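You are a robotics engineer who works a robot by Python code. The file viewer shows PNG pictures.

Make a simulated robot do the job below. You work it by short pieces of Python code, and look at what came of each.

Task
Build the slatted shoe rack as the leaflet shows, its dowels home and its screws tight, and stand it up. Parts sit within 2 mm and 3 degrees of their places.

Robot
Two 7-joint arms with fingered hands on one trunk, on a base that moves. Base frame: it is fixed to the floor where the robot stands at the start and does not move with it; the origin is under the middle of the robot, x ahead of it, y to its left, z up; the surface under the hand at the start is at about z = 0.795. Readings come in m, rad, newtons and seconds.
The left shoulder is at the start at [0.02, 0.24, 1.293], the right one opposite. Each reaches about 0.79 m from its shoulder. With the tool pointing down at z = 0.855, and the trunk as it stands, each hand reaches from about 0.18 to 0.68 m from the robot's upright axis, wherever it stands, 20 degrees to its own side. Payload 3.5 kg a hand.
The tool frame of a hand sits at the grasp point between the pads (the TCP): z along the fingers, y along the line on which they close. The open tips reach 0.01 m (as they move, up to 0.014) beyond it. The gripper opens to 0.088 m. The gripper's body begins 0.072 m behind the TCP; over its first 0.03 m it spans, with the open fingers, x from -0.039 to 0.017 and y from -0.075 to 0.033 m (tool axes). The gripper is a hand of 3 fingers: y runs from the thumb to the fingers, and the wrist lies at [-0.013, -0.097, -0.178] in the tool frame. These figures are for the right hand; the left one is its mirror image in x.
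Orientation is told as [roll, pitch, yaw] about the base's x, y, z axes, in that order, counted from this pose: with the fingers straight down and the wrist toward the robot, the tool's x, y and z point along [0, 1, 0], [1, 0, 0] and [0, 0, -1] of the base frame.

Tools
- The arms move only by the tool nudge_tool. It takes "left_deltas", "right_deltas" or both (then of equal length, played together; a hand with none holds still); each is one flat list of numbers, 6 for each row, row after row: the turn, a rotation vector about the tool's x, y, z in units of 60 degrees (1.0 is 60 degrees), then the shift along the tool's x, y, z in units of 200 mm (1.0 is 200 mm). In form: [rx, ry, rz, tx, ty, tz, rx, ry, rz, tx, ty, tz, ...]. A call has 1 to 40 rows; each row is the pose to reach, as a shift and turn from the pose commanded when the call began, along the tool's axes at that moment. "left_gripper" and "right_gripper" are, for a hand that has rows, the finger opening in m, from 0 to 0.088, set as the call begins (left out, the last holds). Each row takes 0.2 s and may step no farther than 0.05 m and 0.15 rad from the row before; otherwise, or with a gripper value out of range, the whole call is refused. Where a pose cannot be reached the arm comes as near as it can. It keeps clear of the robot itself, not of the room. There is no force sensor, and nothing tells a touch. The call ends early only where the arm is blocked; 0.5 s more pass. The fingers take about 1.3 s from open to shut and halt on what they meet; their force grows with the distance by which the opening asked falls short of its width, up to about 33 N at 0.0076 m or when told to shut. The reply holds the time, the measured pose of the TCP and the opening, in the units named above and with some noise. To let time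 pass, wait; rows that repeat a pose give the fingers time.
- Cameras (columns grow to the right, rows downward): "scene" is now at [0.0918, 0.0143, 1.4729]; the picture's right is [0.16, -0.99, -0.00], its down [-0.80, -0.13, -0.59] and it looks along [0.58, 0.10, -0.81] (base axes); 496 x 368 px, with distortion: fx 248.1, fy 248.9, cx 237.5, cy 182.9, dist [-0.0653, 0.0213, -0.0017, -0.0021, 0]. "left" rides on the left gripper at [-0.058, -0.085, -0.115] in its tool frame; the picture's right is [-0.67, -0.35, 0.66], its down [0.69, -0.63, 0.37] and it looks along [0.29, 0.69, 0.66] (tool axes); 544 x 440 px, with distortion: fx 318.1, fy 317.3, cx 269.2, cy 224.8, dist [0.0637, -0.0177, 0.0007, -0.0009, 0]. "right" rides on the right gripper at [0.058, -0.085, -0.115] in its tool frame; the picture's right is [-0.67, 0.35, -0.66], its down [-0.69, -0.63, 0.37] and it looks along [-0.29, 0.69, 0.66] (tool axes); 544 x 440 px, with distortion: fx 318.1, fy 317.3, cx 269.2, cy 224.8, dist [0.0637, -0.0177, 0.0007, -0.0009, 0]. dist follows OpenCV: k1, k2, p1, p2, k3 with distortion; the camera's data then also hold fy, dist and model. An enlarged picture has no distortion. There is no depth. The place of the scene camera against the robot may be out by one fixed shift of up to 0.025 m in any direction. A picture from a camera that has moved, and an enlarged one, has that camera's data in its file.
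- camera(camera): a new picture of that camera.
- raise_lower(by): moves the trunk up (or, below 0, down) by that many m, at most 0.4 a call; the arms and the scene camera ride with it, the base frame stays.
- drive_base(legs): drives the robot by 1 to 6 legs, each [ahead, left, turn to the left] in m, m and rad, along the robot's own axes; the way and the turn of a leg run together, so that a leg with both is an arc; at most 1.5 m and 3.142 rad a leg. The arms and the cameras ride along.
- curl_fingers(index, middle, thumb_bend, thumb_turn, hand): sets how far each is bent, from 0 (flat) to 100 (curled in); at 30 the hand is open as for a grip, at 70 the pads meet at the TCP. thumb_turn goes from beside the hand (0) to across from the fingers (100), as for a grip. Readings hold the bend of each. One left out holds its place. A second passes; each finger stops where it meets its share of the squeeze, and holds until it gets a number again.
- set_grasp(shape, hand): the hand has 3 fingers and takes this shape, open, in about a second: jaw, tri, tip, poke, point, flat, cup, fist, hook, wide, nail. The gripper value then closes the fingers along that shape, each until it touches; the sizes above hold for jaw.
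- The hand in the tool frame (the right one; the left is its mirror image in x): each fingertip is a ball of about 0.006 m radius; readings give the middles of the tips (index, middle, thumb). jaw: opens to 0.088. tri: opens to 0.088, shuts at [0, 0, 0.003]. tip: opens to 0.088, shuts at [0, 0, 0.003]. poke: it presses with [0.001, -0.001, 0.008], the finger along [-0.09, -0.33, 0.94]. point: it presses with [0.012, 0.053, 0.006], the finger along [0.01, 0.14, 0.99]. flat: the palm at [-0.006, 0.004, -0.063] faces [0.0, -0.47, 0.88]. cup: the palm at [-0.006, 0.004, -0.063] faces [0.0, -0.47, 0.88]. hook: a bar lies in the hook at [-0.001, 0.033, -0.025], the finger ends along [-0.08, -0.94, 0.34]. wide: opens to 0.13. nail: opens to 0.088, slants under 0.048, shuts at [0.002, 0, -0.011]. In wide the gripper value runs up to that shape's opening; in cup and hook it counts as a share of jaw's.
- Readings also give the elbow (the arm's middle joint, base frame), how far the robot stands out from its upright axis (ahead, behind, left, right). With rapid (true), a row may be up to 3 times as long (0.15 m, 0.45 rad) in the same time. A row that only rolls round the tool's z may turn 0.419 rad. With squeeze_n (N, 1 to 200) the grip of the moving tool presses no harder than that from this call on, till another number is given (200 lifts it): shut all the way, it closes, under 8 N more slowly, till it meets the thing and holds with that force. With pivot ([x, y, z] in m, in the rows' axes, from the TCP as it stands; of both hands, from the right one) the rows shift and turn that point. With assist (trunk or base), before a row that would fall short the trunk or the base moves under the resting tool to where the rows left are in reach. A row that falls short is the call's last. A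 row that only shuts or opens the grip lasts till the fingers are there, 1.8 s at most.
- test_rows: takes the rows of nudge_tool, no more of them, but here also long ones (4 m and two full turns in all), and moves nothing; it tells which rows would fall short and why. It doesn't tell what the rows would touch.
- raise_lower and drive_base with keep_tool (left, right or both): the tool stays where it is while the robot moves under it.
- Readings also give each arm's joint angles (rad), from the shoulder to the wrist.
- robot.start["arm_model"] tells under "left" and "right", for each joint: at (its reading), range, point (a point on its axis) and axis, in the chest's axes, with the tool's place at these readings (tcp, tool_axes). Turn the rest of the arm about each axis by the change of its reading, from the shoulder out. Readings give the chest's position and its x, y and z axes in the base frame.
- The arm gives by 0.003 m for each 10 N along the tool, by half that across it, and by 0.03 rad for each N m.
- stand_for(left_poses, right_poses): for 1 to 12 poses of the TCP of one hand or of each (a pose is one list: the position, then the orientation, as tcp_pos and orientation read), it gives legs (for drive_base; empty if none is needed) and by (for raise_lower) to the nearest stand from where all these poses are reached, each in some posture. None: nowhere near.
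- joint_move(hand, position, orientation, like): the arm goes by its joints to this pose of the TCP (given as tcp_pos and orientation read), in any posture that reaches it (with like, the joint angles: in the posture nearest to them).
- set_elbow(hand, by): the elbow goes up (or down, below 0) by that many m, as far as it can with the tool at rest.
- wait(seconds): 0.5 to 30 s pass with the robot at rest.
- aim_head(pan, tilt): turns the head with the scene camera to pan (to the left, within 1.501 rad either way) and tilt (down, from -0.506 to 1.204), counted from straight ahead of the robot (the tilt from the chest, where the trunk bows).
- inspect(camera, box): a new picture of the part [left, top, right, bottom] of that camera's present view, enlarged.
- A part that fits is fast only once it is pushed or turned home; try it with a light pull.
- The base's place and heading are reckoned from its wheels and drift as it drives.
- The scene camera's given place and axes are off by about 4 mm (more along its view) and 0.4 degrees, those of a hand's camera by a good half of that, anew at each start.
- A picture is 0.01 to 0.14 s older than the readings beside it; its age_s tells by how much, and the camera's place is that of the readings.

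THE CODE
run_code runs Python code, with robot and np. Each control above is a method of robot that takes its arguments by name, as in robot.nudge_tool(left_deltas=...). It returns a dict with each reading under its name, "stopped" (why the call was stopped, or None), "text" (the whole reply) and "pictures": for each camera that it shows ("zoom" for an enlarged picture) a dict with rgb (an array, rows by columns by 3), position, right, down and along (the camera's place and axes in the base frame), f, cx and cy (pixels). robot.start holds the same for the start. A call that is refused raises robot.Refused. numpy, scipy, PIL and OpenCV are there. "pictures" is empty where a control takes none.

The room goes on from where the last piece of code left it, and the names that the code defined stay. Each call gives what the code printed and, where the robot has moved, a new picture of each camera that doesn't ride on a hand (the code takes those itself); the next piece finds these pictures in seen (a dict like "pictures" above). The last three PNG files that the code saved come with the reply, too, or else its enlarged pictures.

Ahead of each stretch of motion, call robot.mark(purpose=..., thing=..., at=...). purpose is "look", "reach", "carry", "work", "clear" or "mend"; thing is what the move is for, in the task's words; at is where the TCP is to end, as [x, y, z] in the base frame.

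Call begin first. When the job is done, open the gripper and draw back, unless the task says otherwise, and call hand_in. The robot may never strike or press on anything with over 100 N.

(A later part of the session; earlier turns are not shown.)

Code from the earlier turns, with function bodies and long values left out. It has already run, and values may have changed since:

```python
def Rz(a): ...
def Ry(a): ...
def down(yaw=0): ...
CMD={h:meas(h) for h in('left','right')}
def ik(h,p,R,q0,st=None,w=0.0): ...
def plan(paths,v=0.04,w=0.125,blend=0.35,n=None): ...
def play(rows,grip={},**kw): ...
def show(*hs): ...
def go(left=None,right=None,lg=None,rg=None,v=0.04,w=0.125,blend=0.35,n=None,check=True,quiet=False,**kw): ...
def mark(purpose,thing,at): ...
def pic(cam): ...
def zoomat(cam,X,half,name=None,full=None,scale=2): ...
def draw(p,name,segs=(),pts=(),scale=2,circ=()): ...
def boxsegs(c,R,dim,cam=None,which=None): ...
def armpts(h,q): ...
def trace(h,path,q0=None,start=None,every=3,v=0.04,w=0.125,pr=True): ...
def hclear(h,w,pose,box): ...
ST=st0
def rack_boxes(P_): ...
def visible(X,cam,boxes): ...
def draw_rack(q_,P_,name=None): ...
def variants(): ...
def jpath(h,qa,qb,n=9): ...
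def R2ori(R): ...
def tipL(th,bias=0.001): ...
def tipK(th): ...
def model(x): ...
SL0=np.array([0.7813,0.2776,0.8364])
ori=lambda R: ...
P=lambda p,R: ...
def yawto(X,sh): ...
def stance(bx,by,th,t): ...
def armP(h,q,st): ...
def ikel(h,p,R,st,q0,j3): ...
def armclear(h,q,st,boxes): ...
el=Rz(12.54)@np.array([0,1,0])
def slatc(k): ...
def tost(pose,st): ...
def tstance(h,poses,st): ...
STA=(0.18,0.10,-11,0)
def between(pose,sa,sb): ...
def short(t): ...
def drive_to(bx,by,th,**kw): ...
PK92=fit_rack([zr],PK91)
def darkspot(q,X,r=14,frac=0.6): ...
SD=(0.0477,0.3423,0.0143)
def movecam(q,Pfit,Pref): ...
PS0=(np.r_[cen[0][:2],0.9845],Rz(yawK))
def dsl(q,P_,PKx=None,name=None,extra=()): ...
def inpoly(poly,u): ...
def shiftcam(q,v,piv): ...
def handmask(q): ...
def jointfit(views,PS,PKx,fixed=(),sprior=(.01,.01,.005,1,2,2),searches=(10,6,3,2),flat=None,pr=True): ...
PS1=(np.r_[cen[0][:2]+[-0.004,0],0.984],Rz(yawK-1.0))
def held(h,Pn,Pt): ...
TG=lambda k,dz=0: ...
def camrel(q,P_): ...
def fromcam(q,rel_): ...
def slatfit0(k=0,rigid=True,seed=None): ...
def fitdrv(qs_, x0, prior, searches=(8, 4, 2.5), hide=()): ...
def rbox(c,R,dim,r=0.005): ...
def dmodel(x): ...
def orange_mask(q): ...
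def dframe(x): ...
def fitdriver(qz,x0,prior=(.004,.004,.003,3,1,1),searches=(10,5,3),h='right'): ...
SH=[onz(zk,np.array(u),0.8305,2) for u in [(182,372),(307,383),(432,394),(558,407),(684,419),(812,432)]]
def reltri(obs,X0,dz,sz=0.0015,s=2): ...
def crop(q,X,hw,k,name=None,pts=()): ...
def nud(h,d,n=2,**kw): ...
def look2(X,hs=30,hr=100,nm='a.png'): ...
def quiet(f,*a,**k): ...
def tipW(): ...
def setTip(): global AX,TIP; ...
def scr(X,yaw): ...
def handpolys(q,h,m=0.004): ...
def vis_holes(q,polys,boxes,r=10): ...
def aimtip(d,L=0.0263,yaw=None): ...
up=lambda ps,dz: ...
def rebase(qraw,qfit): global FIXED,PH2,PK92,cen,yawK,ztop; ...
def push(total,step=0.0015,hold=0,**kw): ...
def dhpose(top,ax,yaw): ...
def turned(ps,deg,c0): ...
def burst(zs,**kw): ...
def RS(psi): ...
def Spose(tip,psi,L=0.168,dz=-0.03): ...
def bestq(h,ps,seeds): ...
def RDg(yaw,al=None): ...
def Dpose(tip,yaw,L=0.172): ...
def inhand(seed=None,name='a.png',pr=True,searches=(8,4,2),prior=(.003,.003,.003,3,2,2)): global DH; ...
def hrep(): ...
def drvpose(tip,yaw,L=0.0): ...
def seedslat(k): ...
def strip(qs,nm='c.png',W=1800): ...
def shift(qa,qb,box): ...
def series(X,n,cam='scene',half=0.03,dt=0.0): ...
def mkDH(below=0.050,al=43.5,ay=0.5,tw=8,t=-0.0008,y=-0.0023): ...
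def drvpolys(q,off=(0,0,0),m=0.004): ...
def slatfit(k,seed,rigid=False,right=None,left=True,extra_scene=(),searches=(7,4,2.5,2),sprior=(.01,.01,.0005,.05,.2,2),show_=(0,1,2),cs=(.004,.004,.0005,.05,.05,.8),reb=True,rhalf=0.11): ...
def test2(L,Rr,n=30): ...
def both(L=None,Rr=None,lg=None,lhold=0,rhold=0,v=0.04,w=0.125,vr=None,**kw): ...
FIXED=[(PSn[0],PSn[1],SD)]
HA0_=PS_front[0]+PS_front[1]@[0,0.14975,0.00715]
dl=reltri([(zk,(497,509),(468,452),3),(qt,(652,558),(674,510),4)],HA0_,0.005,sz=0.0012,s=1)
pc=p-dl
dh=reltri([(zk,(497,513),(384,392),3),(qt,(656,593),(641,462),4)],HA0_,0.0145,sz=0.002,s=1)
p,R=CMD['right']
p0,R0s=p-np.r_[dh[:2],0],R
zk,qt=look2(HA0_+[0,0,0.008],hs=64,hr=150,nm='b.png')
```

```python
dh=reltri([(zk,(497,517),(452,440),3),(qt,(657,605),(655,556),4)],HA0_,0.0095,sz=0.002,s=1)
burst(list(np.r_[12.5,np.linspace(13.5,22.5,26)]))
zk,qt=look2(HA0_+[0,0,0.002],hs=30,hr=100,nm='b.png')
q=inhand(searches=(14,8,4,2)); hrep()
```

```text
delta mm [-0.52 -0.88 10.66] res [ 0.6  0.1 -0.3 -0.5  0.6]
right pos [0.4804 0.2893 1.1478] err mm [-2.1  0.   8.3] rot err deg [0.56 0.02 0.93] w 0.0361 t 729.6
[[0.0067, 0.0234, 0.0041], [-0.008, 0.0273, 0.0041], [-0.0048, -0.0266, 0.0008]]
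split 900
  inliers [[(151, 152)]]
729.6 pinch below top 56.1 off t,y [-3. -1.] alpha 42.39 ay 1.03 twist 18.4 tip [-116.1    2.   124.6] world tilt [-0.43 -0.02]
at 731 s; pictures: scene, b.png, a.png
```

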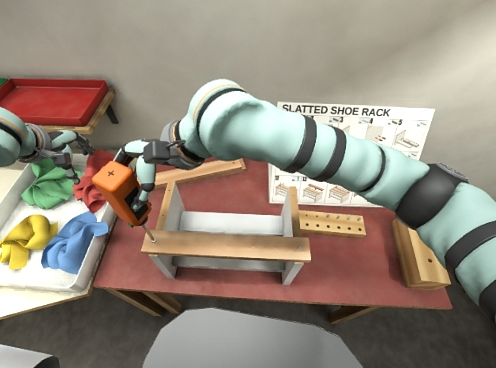

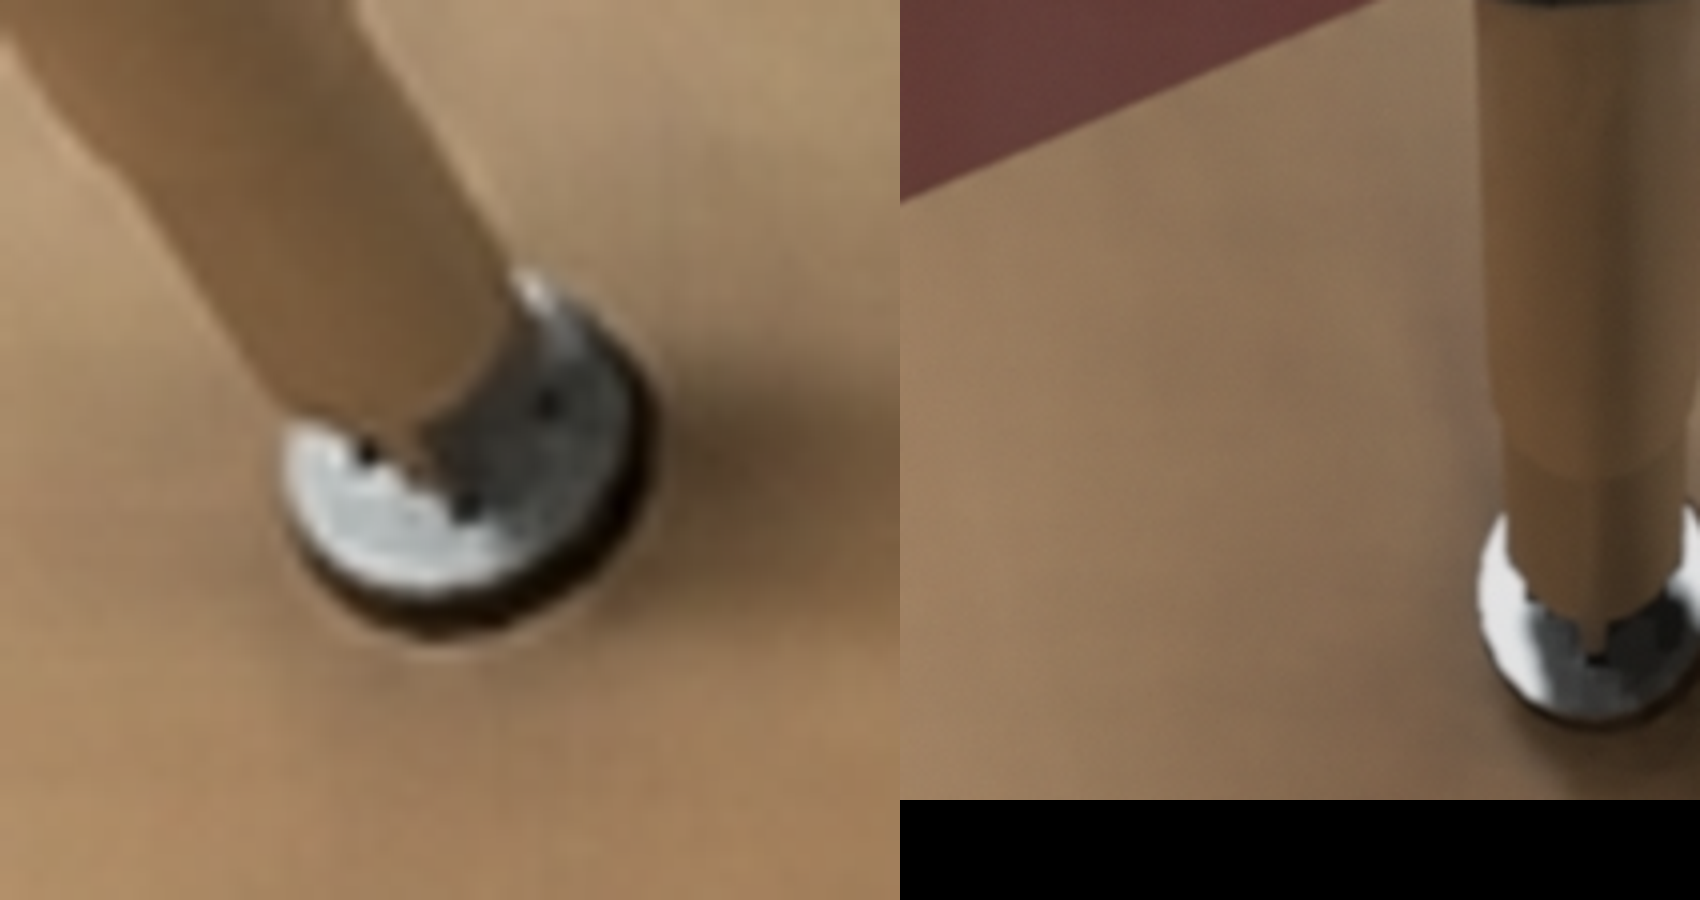

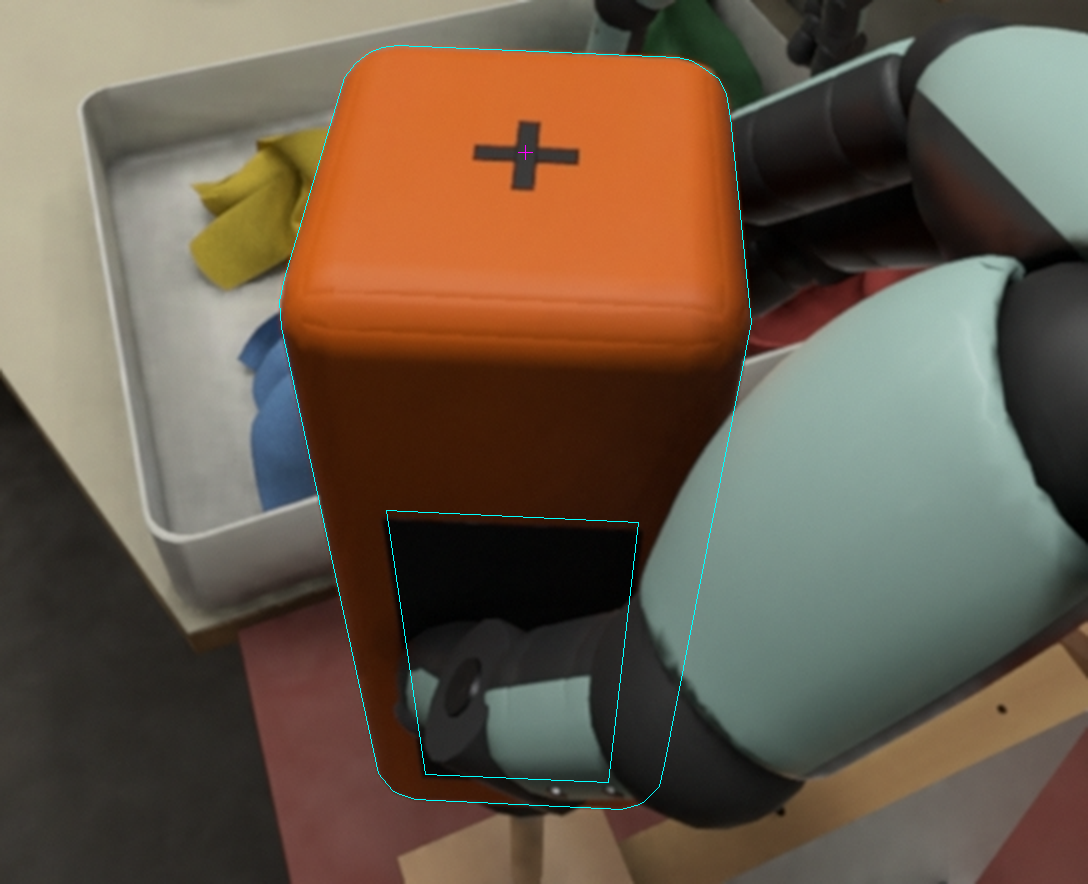

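```python
Xh=HA0_.copy(); tk=series(Xh,3,dt=0.35)
burst([23.5,24.5,25.5,26,26.5,27,27,27]); qs=tk()
print('clock',ST['clock'])
burst([28,29,29,29]); qs+=tk()[:1]
strip([crop(q,Xh,22,10) for q in qs],'b.png')
q=inhand(searches=(14,8,4,2)); hrep()
```

```text
right pos [0.4799 0.2886 1.1434] err mm [-2.6 -0.7  8.4] rot err deg [0.47 0.02 1.04] w 0.0364 t 733.6
[[0.0071, 0.022, 0.0031], [-0.0089, 0.0258, 0.0035], [-0.0048, -0.0266, 0.0008]]
clock 733.6
right pos [0.48   0.2891 1.1416] err mm [-2.5 -0.2  8.6] rot err deg [0.56 0.1  1.27] w 0.0368 t 736.2
[[0.0071, 0.022, 0.0031], [-0.0074, 0.0265, 0.0035], [-0.0056, -0.0259, 0.002]]
  inliers [[(150, 150), (1, 11)]]
736.2 pinch below top 57.8 off t,y [-3.1 -1.5] alpha 41.93 ay 1.88 twist 21.7 tip [-114.     4.   124.1] world tilt [-0.07  0.88]
at 736 s; pictures: scene, b.png, a.png
```

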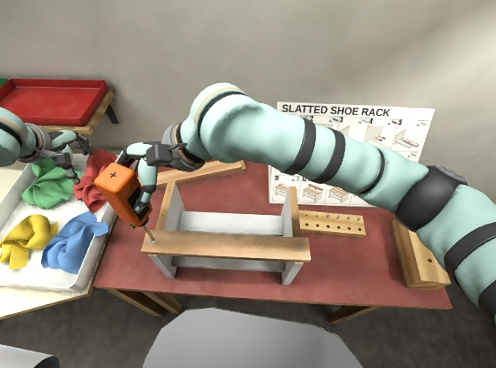

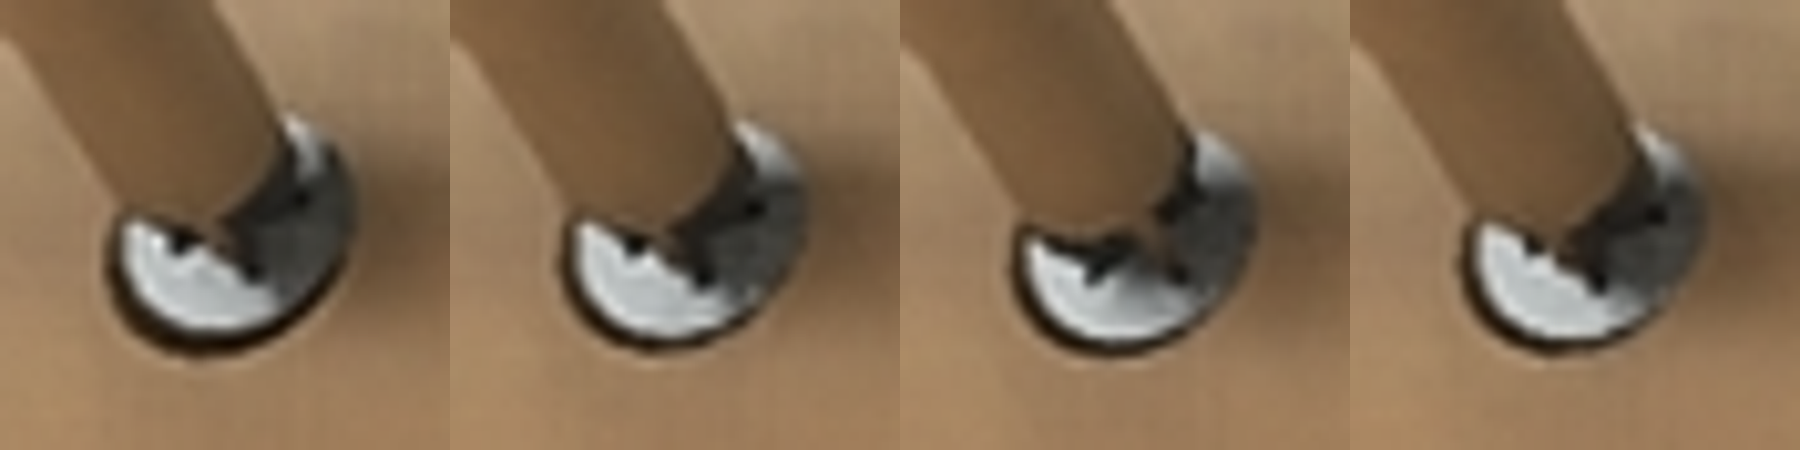

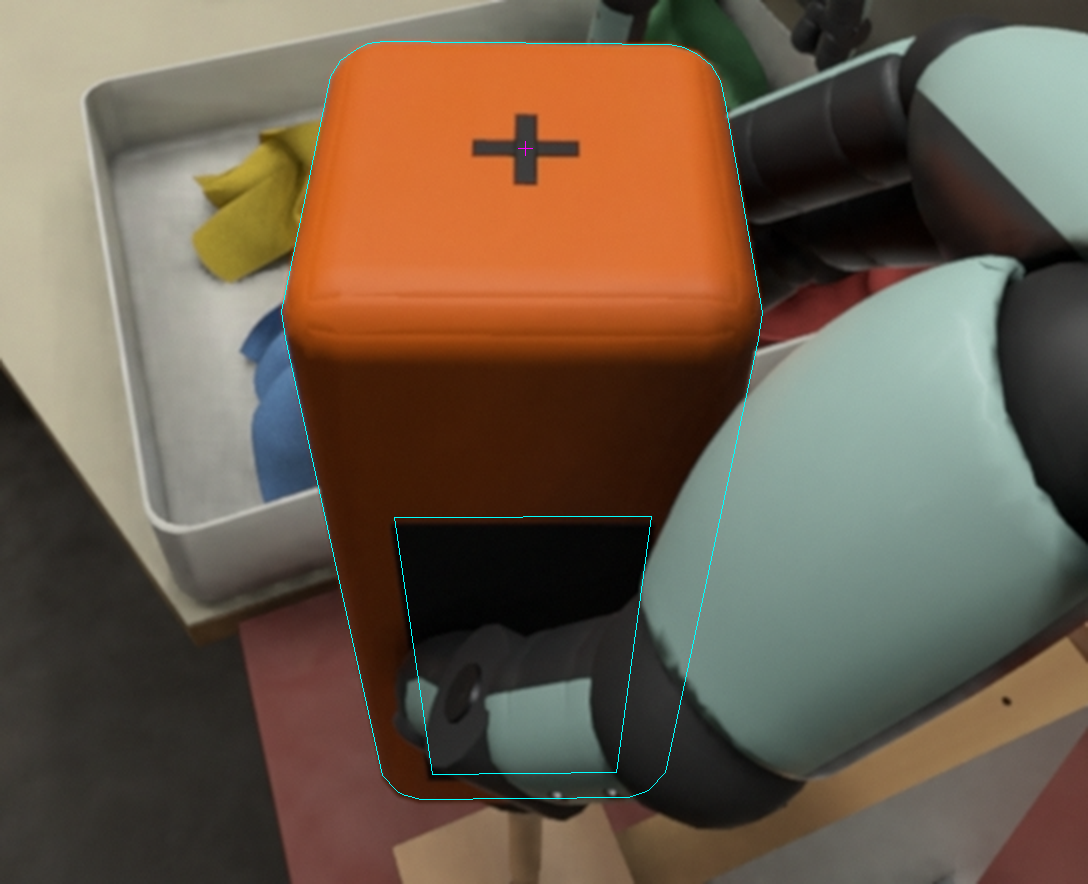

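```python
tk=series(Xh,2,dt=0.35); qs=tk()[:1]
burst([30.5,31,31]); qs+=tk()
burst([26,22,20]); qs+=tk()[:1]
strip([crop(q,Xh,22,10) for q in qs],'b.png')
q=inhand(searches=(14,8,4,2)); hrep()
```

```text
right pos [0.4808 0.2875 1.1405] err mm [-1.7 -1.8  9.5] rot err deg [0.73 0.17 1.26] w 0.0367 t 736.9
[[0.0071, 0.022, 0.0031], [-0.0074, 0.0265, 0.0035], [-0.0055, -0.0265, 0.0022]]
right pos [0.4796 0.2909 1.1438] err mm [-2.9  1.6  1.8] rot err deg [0.11 0.09 0.53] w 0.0358 t 738.0
[[0.0063, 0.0221, 0.0029], [-0.009, 0.0263, 0.0042], [-0.0055, -0.0265, 0.0022]]
  inliers [[(150, 150)]]
738.0 pinch below top 56.0 off t,y [-3.7 -2.1] alpha 42.13 ay 1.31 twist 17.5 tip [-116.2    1.7  124.8] world tilt [-0.38  0.36]
at 738 s; pictures: scene, b.png, a.png
```

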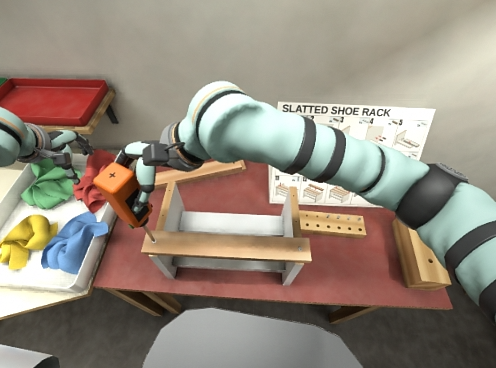

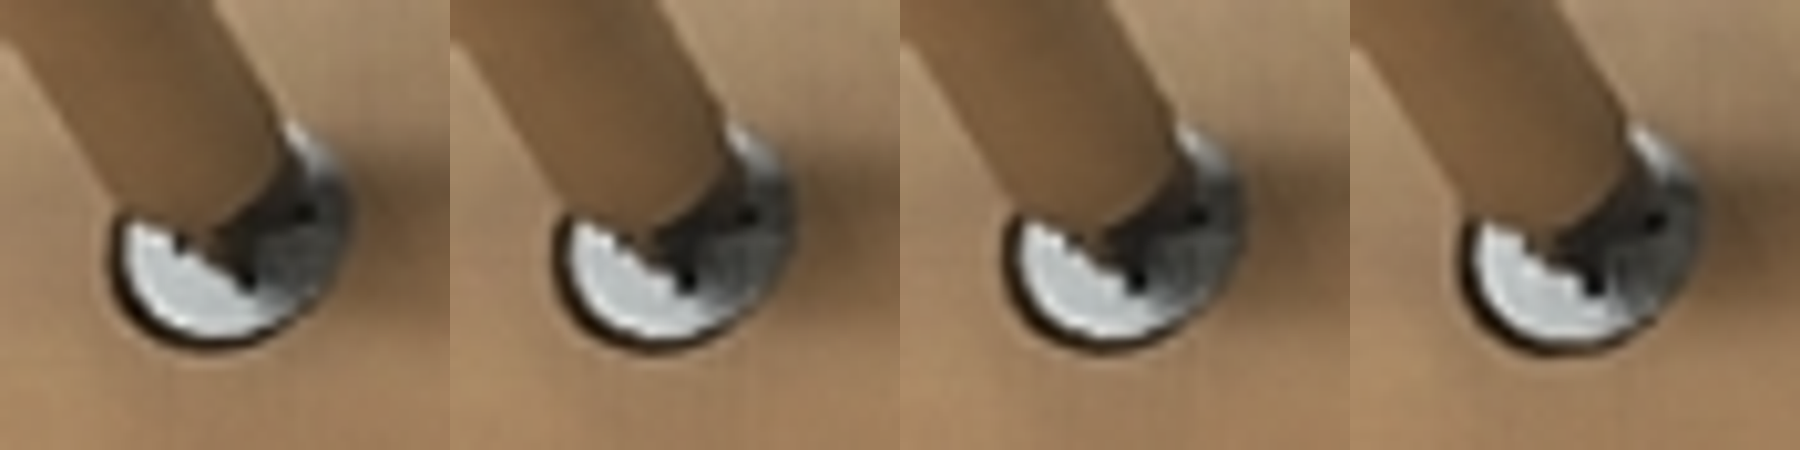

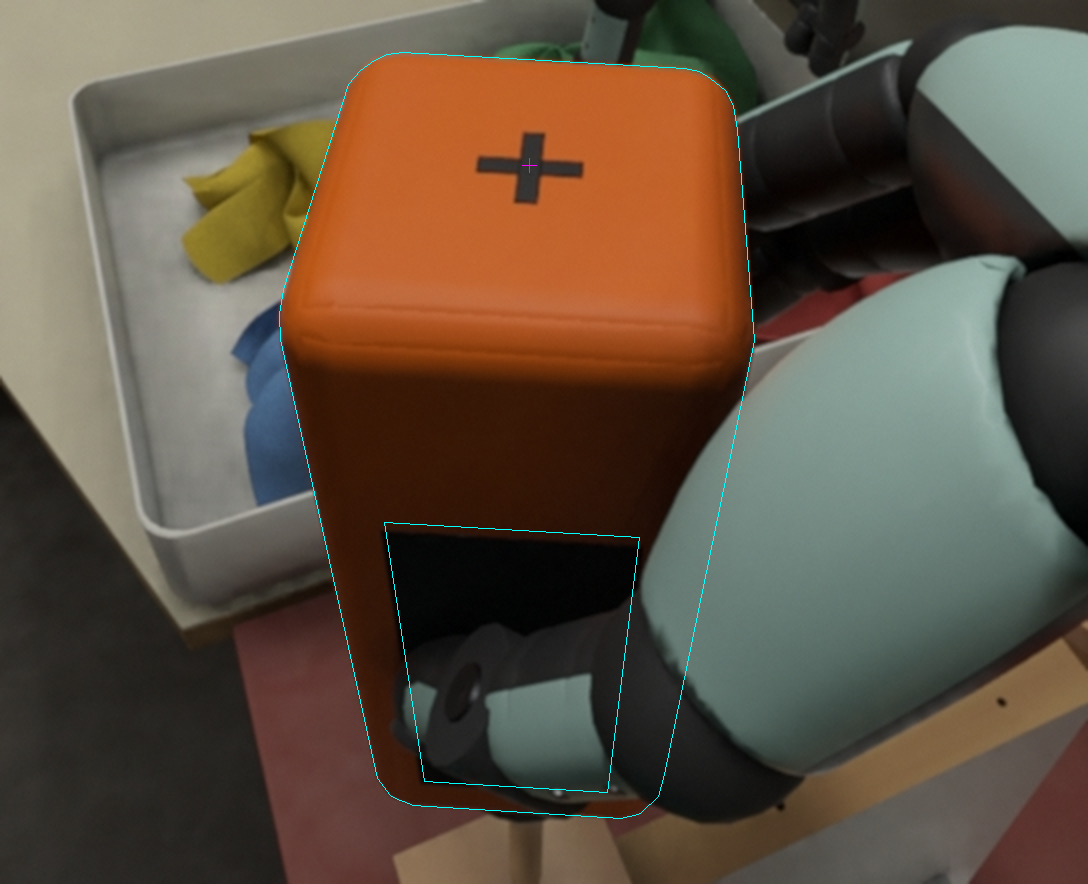

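```python
print(PS0,PS1,SL0,el)
qs_=zoomat('scene',[0.775,0.28,0.815],0.24); ql=pic('left')
c2=np.r_[np.array([0.7775,0.279])-0.0156*el[:2],0.795+0.0143*1.5]; c3=np.r_[np.array([0.7775,0.279])-0.031*el[:2],0.795+0.0143*0.5]
S_=[s for c in (c2,c3) for s in boxsegs(c,Rz(12.5),SD,cam=qs_['position'])]
draw(qs_,'a.png',segs=S_); draw(ql,'b.png',segs=[s for c in (c2,c3) for s in boxsegs(c,Rz(12.5),SD,cam=ql['position'])])
```

```text
(array([0.4597, 0.1443, 0.9845]), array([[ 0.9958,  0.0911,  0.    ],
       [-0.0911,  0.9958, -0.    ],
       [-0.    ,  0.    ,  1.    ]])) (array([0.4557, 0.1443, 0.984 ]), array([[ 0.9941,  0.1085,  0.    ],
       [-0.1085,  0.9941, -0.    ],
       [-0.    ,  0.    ,  1.    ]])) [0.7813 0.2776 0.8364] [-0.2171  0.9761  0.    ]
at 738 s; pictures: a.png, b.png
```

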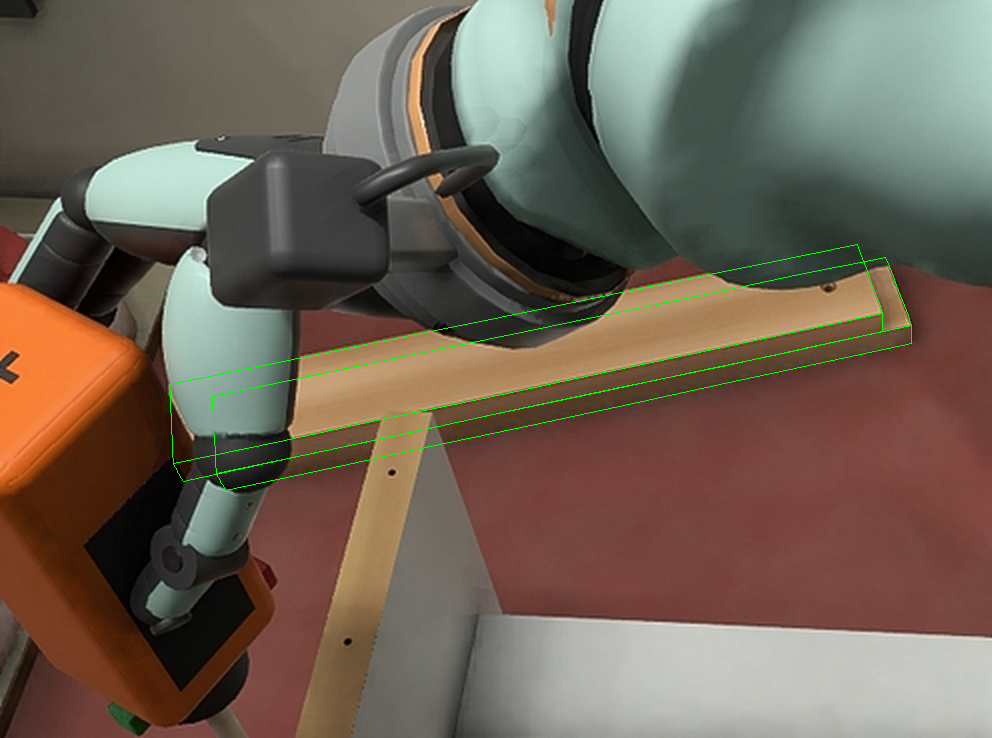

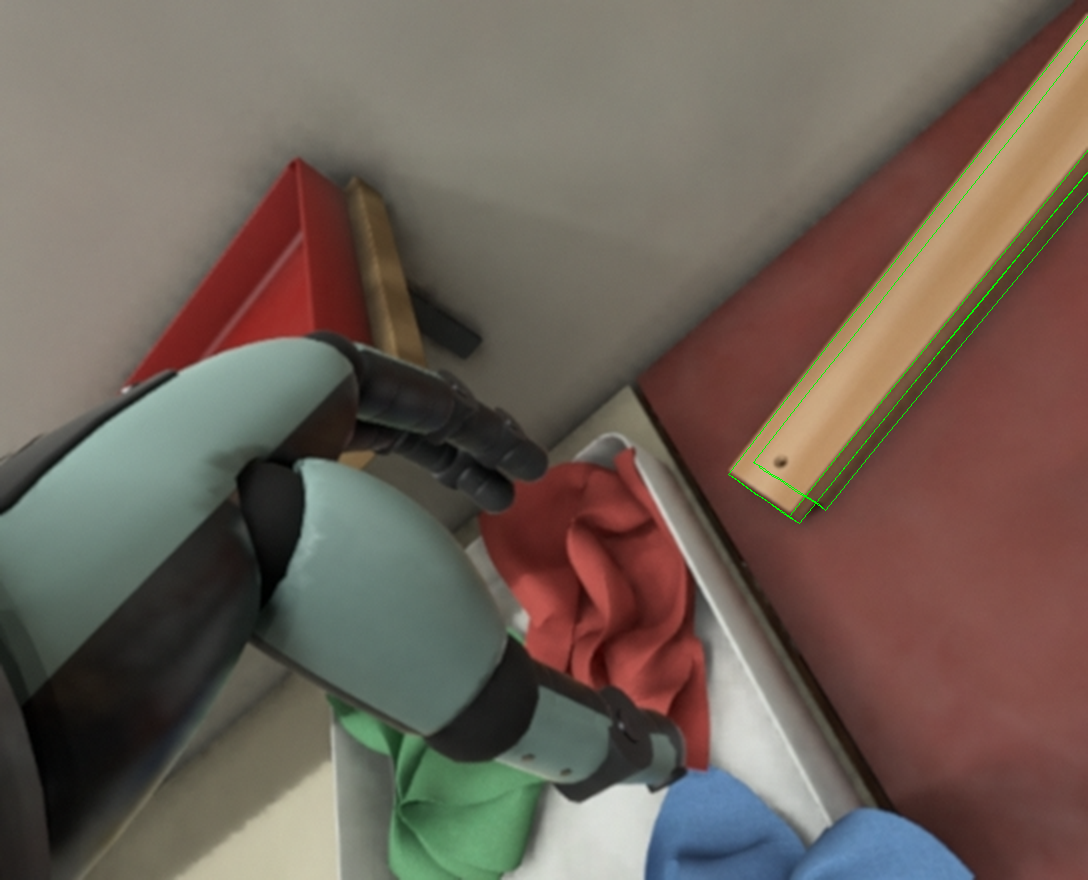

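```python
stn=stance() if stance.__code__.co_argcount==0 else None; print(stn, STA)
```

```text
None (0.18, 0.1, -11, 0)
at 738 s; pictures: none, as the robot has not moved
```

```python
RB_=rack_boxes(PK92)
def clr(h,path,q0,start,boxes):
    keep=CMD[h]; CMD[h]=start; rows=plan({h:path},0.02,0.06,0.35)[h]; CMD[h]=keep; q=np.array(q0); out=[]
    for p,R in rows:
        q,e=ik(h,p,R,q); out.append((armclear(h,q,ST,boxes),min(hclear(h,0.068,(p,R),b)[0] for b in boxes)/1000,e))
    o=np.array(out); return q,np.round(o[:,0].min()*1000),np.round(o[:,1].min()*1000),round(o[:,2].max(),4)
qL=ST['left_joint angles']
c1=np.array([0.7775,0.279,0.8308])
for nm,c,z in(('s1',c1,0.833),('s2',c2,0.8187),('s3',c3,0.806)):
  for tl in (1,4,-2):
    for off in (0,-0.015):
        Rg=Rz(12.5)@Ry(tl)@down(0); g=np.r_[(c+off*el)[:2],z]+[0.004,0,0]
        r=clr('left',[(np.array([0.70,0.33,1.03]),Rg),(g+[0,0,0.12],Rg),(g,Rg)],qL,CMD['left'],RB_+FIXED)
        print(nm,tl,off,np.round(r[0],2),r[1:],np.round(armpts('left',r[0])[3],2))
```

```text
s1 1 0 [ 0.82  0.68 -1.14  1.11  0.76 -1.08  1.66] (np.float64(16.0), np.float64(18.0), np.float64(0.0001)) [0.49 0.44 1.14]
s1 1 -0.015 [ 0.84  0.64 -1.15  1.08  0.76 -1.09  1.67] (np.float64(19.0), np.float64(21.0), np.float64(0.0001)) [0.49 0.42 1.14]
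s1 4 0 [ 0.83  0.67 -1.13  1.08  0.84 -1.08  1.59] (np.float64(25.0), np.float64(27.0), np.float64(0.0001)) [0.49 0.43 1.14]
s1 4 -0.015 [ 0.86  0.63 -1.14  1.04  0.85 -1.08  1.59] (np.float64(29.0), np.float64(31.0), np.float64(0.0001)) [0.5  0.42 1.14]
s1 -2 0 [ 0.8   0.68 -1.15  1.15  0.67 -1.08  1.73] (np.float64(6.0), np.float64(8.0), np.float64(0.0001)) [0.49 0.44 1.13]
s1 -2 -0.015 [ 0.82  0.64 -1.16  1.11  0.67 -1.09  1.74] (np.float64(10.0), np.float64(12.0), np.float64(0.0001)) [0.49 0.43 1.13]
s2 1 0 [ 0.84  0.6  -1.16  1.01  0.73 -1.04  1.65] (np.float64(11.0), np.float64(13.0), np.float64(0.0001)) [0.49 0.42 1.13]
s2 1 -0.015 [ 0.86  0.56 -1.17  0.96  0.74 -1.04  1.66] (np.float64(18.0), np.float64(20.0), np.float64(0.0)) [0.49 0.4  1.13]
s2 4 0 [ 0.85  0.59 -1.15  0.97  0.82 -1.03  1.58] (np.float64(21.0), np.float64(23.0), np.float64(0.0)) [0.49 0.41 1.13]
s2 4 -0.015 [ 0.88  0.55 -1.16  0.92  0.83 -1.03  1.58] (np.float64(26.0), np.float64(29.0), np.float64(0.0)) [0.5  0.4  1.13]
s2 -2 0 [ 0.82  0.61 -1.17  1.04  0.65 -1.04  1.73] (np.float64(2.0), np.float64(4.0), np.float64(0.0001)) [0.49 0.42 1.13]
s2 -2 -0.015 [ 0.84  0.57 -1.18  1.    0.65 -1.04  1.73] (np.float64(10.0), np.float64(12.0), np.float64(0.0)) [0.49 0.4  1.13]
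s3 1 0 [ 0.86  0.52 -1.18  0.89  0.72 -0.99  1.64] (np.float64(8.0), np.float64(16.0), np.float64(0.0)) [0.49 0.39 1.13]
s3 1 -0.015 [ 0.88  0.48 -1.19  0.84  0.73 -0.98  1.64] (np.float64(13.0), np.float64(26.0), np.float64(0.0)) [0.5  0.38 1.13]
s3 4 0 [ 0.87  0.51 -1.17  0.85  0.81 -0.98  1.55] (np.float64(16.0), np.float64(25.0), np.float64(0.0)) [0.5  0.39 1.13]
s3 4 -0.015 [ 0.9   0.46 -1.18  0.79  0.82 -0.97  1.55] (np.float64(20.0), np.float64(33.0), np.float64(0.0)) [0.5  0.37 1.13]
s3 -2 0 [ 0.84  0.53 -1.19  0.93  0.63 -1.    1.72] (np.float64(0.0), np.float64(8.0), np.float64(0.0)) [0.49 0.4  1.12]
s3 -2 -0.015 [ 0.87  0.49 -1.2   0.88  0.64 -0.99  1.72] (np.float64(6.0), np.float64(19.0), np.float64(0.0)) [0.49 0.38 1.12]
at 738 s; pictures: none, as the robot has not moved
```

```python
mark('clear','screw 2',p0+[0,0,0.005])
burst([19,16,10,2,-6],squeeze_n=16)
q=inhand(searches=(14,8,4,2)); hrep()
zk,qt=look2(Xh,hs=30,hr=100,nm='b.png')
offB=np.array([0.0034,-0.0018,-0.0021])
Rp=[drvpose(np.array([0.50,0.22,1.015]),39),drvpose(np.array([0.565,-0.03,1.01]),30),drvpose(SH[2]+offB+[0,0.004,0.11],22),drvpose(SH[2]+offB+[0,0,0.009],20)]
Rg2=Rz(12.5)@Ry(4)@down(0); g2=np.r_[c2[:2],0.8195]+[0.004,0,0]
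Lp=[(np.array([0.72,0.33,1.02]),Rg2),(g2+[0,0,0.13],Rg2),(g2+[0,0,0.04],Rg2)]
trace('right',Rp,every=4); print(test2(Lp,Rp)[:200])
```

```text
right pos [0.4814 0.2907 1.1683] err mm [-1.1  1.4  0.3] rot err deg [0.08 0.14 0.19] w 0.0355 t 739.4
[[0.0063, 0.0221, 0.0029], [-0.009, 0.0263, 0.0042], [-0.0062, -0.0274, 0.0022]]
  inliers [[(147, 148), (17, 22)]]
739.4 pinch below top 55.4 off t,y [-3.8 -2. ] alpha 44.05 ay 2.32 twist 17.6 tip [-120.6    4.8  121.2] world tilt [ 1.62 -0.46]
split 900
0 [0.486 0.277 1.171] [ 1.24  0.19 -0.97  1.77  1.57 -1.18  1.34] elbow [ 0.44 -0.15  1.2 ] 
4 [0.524 0.134 1.184] [ 1.11  0.57 -0.82  1.91  1.85 -1.24  1.16] elbow [ 0.4  -0.26  1.2 ] 
8 [ 0.565 -0.023  1.175] [ 0.93  0.86 -0.62  1.82  2.15 -1.34  0.84] elbow [ 0.33 -0.34  1.2 ] 
12 [ 0.597 -0.143  1.081] [ 0.7   0.89 -0.51  1.54  2.2  -1.35  0.48] elbow [ 0.28 -0.36  1.17] 
15 [ 0.598 -0.147  1.008] [ 0.6   0.8  -0.52  1.43  2.11 -1.29  0.32] elbow [ 0.27 -0.34  1.13] 
max joint step 0.1
every row is in reach
left fingertips at the last pose, as now bent (base frame): [[0.824, 0.268, 0.854], [0.822, 0.282, 0.855], [0.745, 0.255, 0.861]]
right fingertips at the last pose, as now bent (
at 739 s; pictures: scene, a.png, b.png
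```

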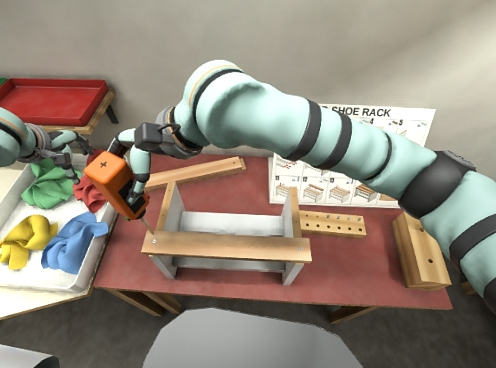

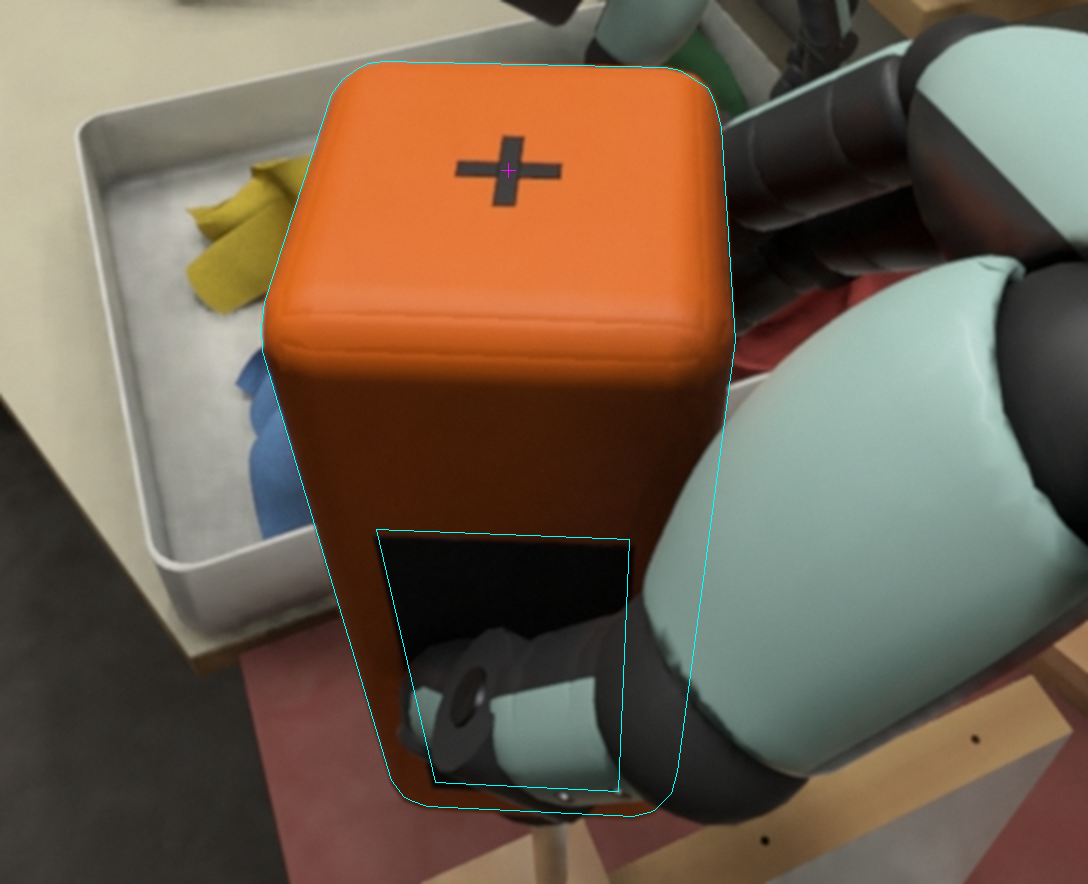

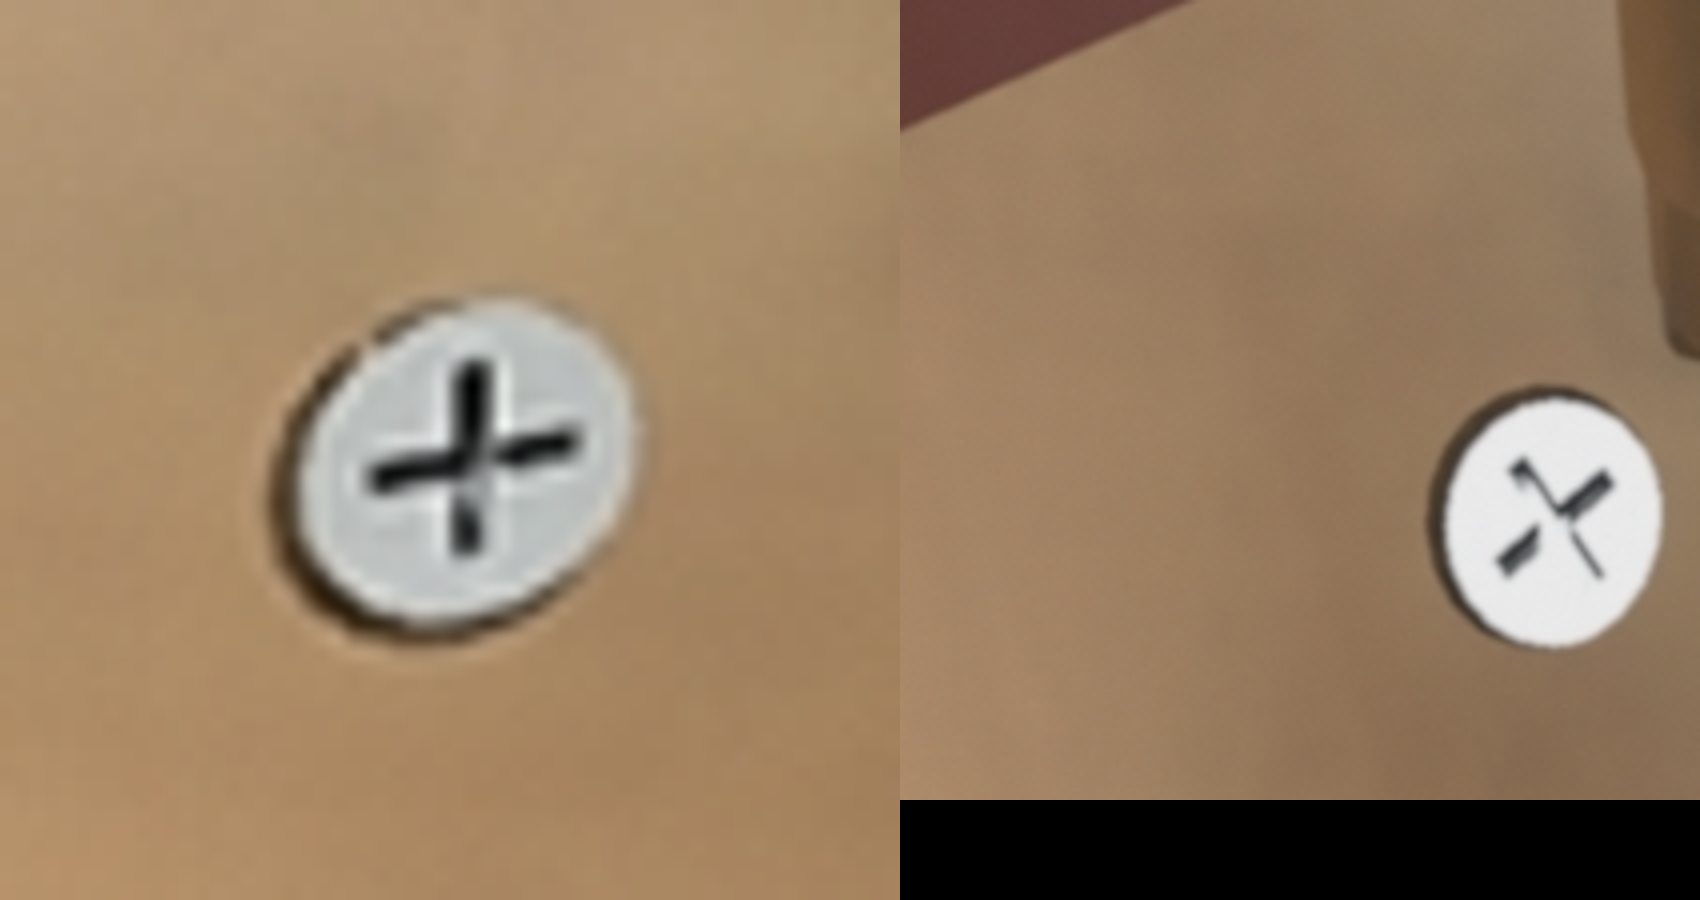

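```python
print(reltri([(zk,(456,472),(471,462),3),(qt,(646,517),(653,521),2)],HA0_,0,sz=0.003,s=1))
mark('reach','middle slat and the next screw',g2)
both(Lp,Rp,lhold=6,vr=0.034)
q=inhand(searches=(14,8,4,2)); hrep()
zk,qt=look2(SH[2]+[0,0,0.004],hs=45,hr=130,nm='b.png')
ql=pic('left'); draw(ql,'c.png',segs=[s for c in (c2,c3) for s in boxsegs(c,Rz(12.5),SD,cam=ql['position'])])
```

```text
delta mm [ 0.16 -0.32  0.15] res [-0.7  0.1  0.5  0.5  0. ]
[ 0.0002 -0.0003  0.0001]
left pos [0.7823 0.2637 0.8617] err mm [-2.6 -0.1  2.2] rot err deg [ 0.05 -0.21 -0.07] w 0.0688 t 744.3
right pos [ 0.597  -0.1452  1.009 ] err mm [-0.7  1.5  0.6] rot err deg [-0.02  0.26  0.34] w 0.0355 t 744.3
  inliers [[(146, 146), (34, 34)]]
744.3 pinch below top 54.6 off t,y [-4.3 -2.8] alpha 41.56 ay 3.65 twist 15.9 tip [-116.2    8.   126.4] world tilt [0.4  2.79]
split 900
at 744 s; pictures: scene, a.png, b.png, c.png
```

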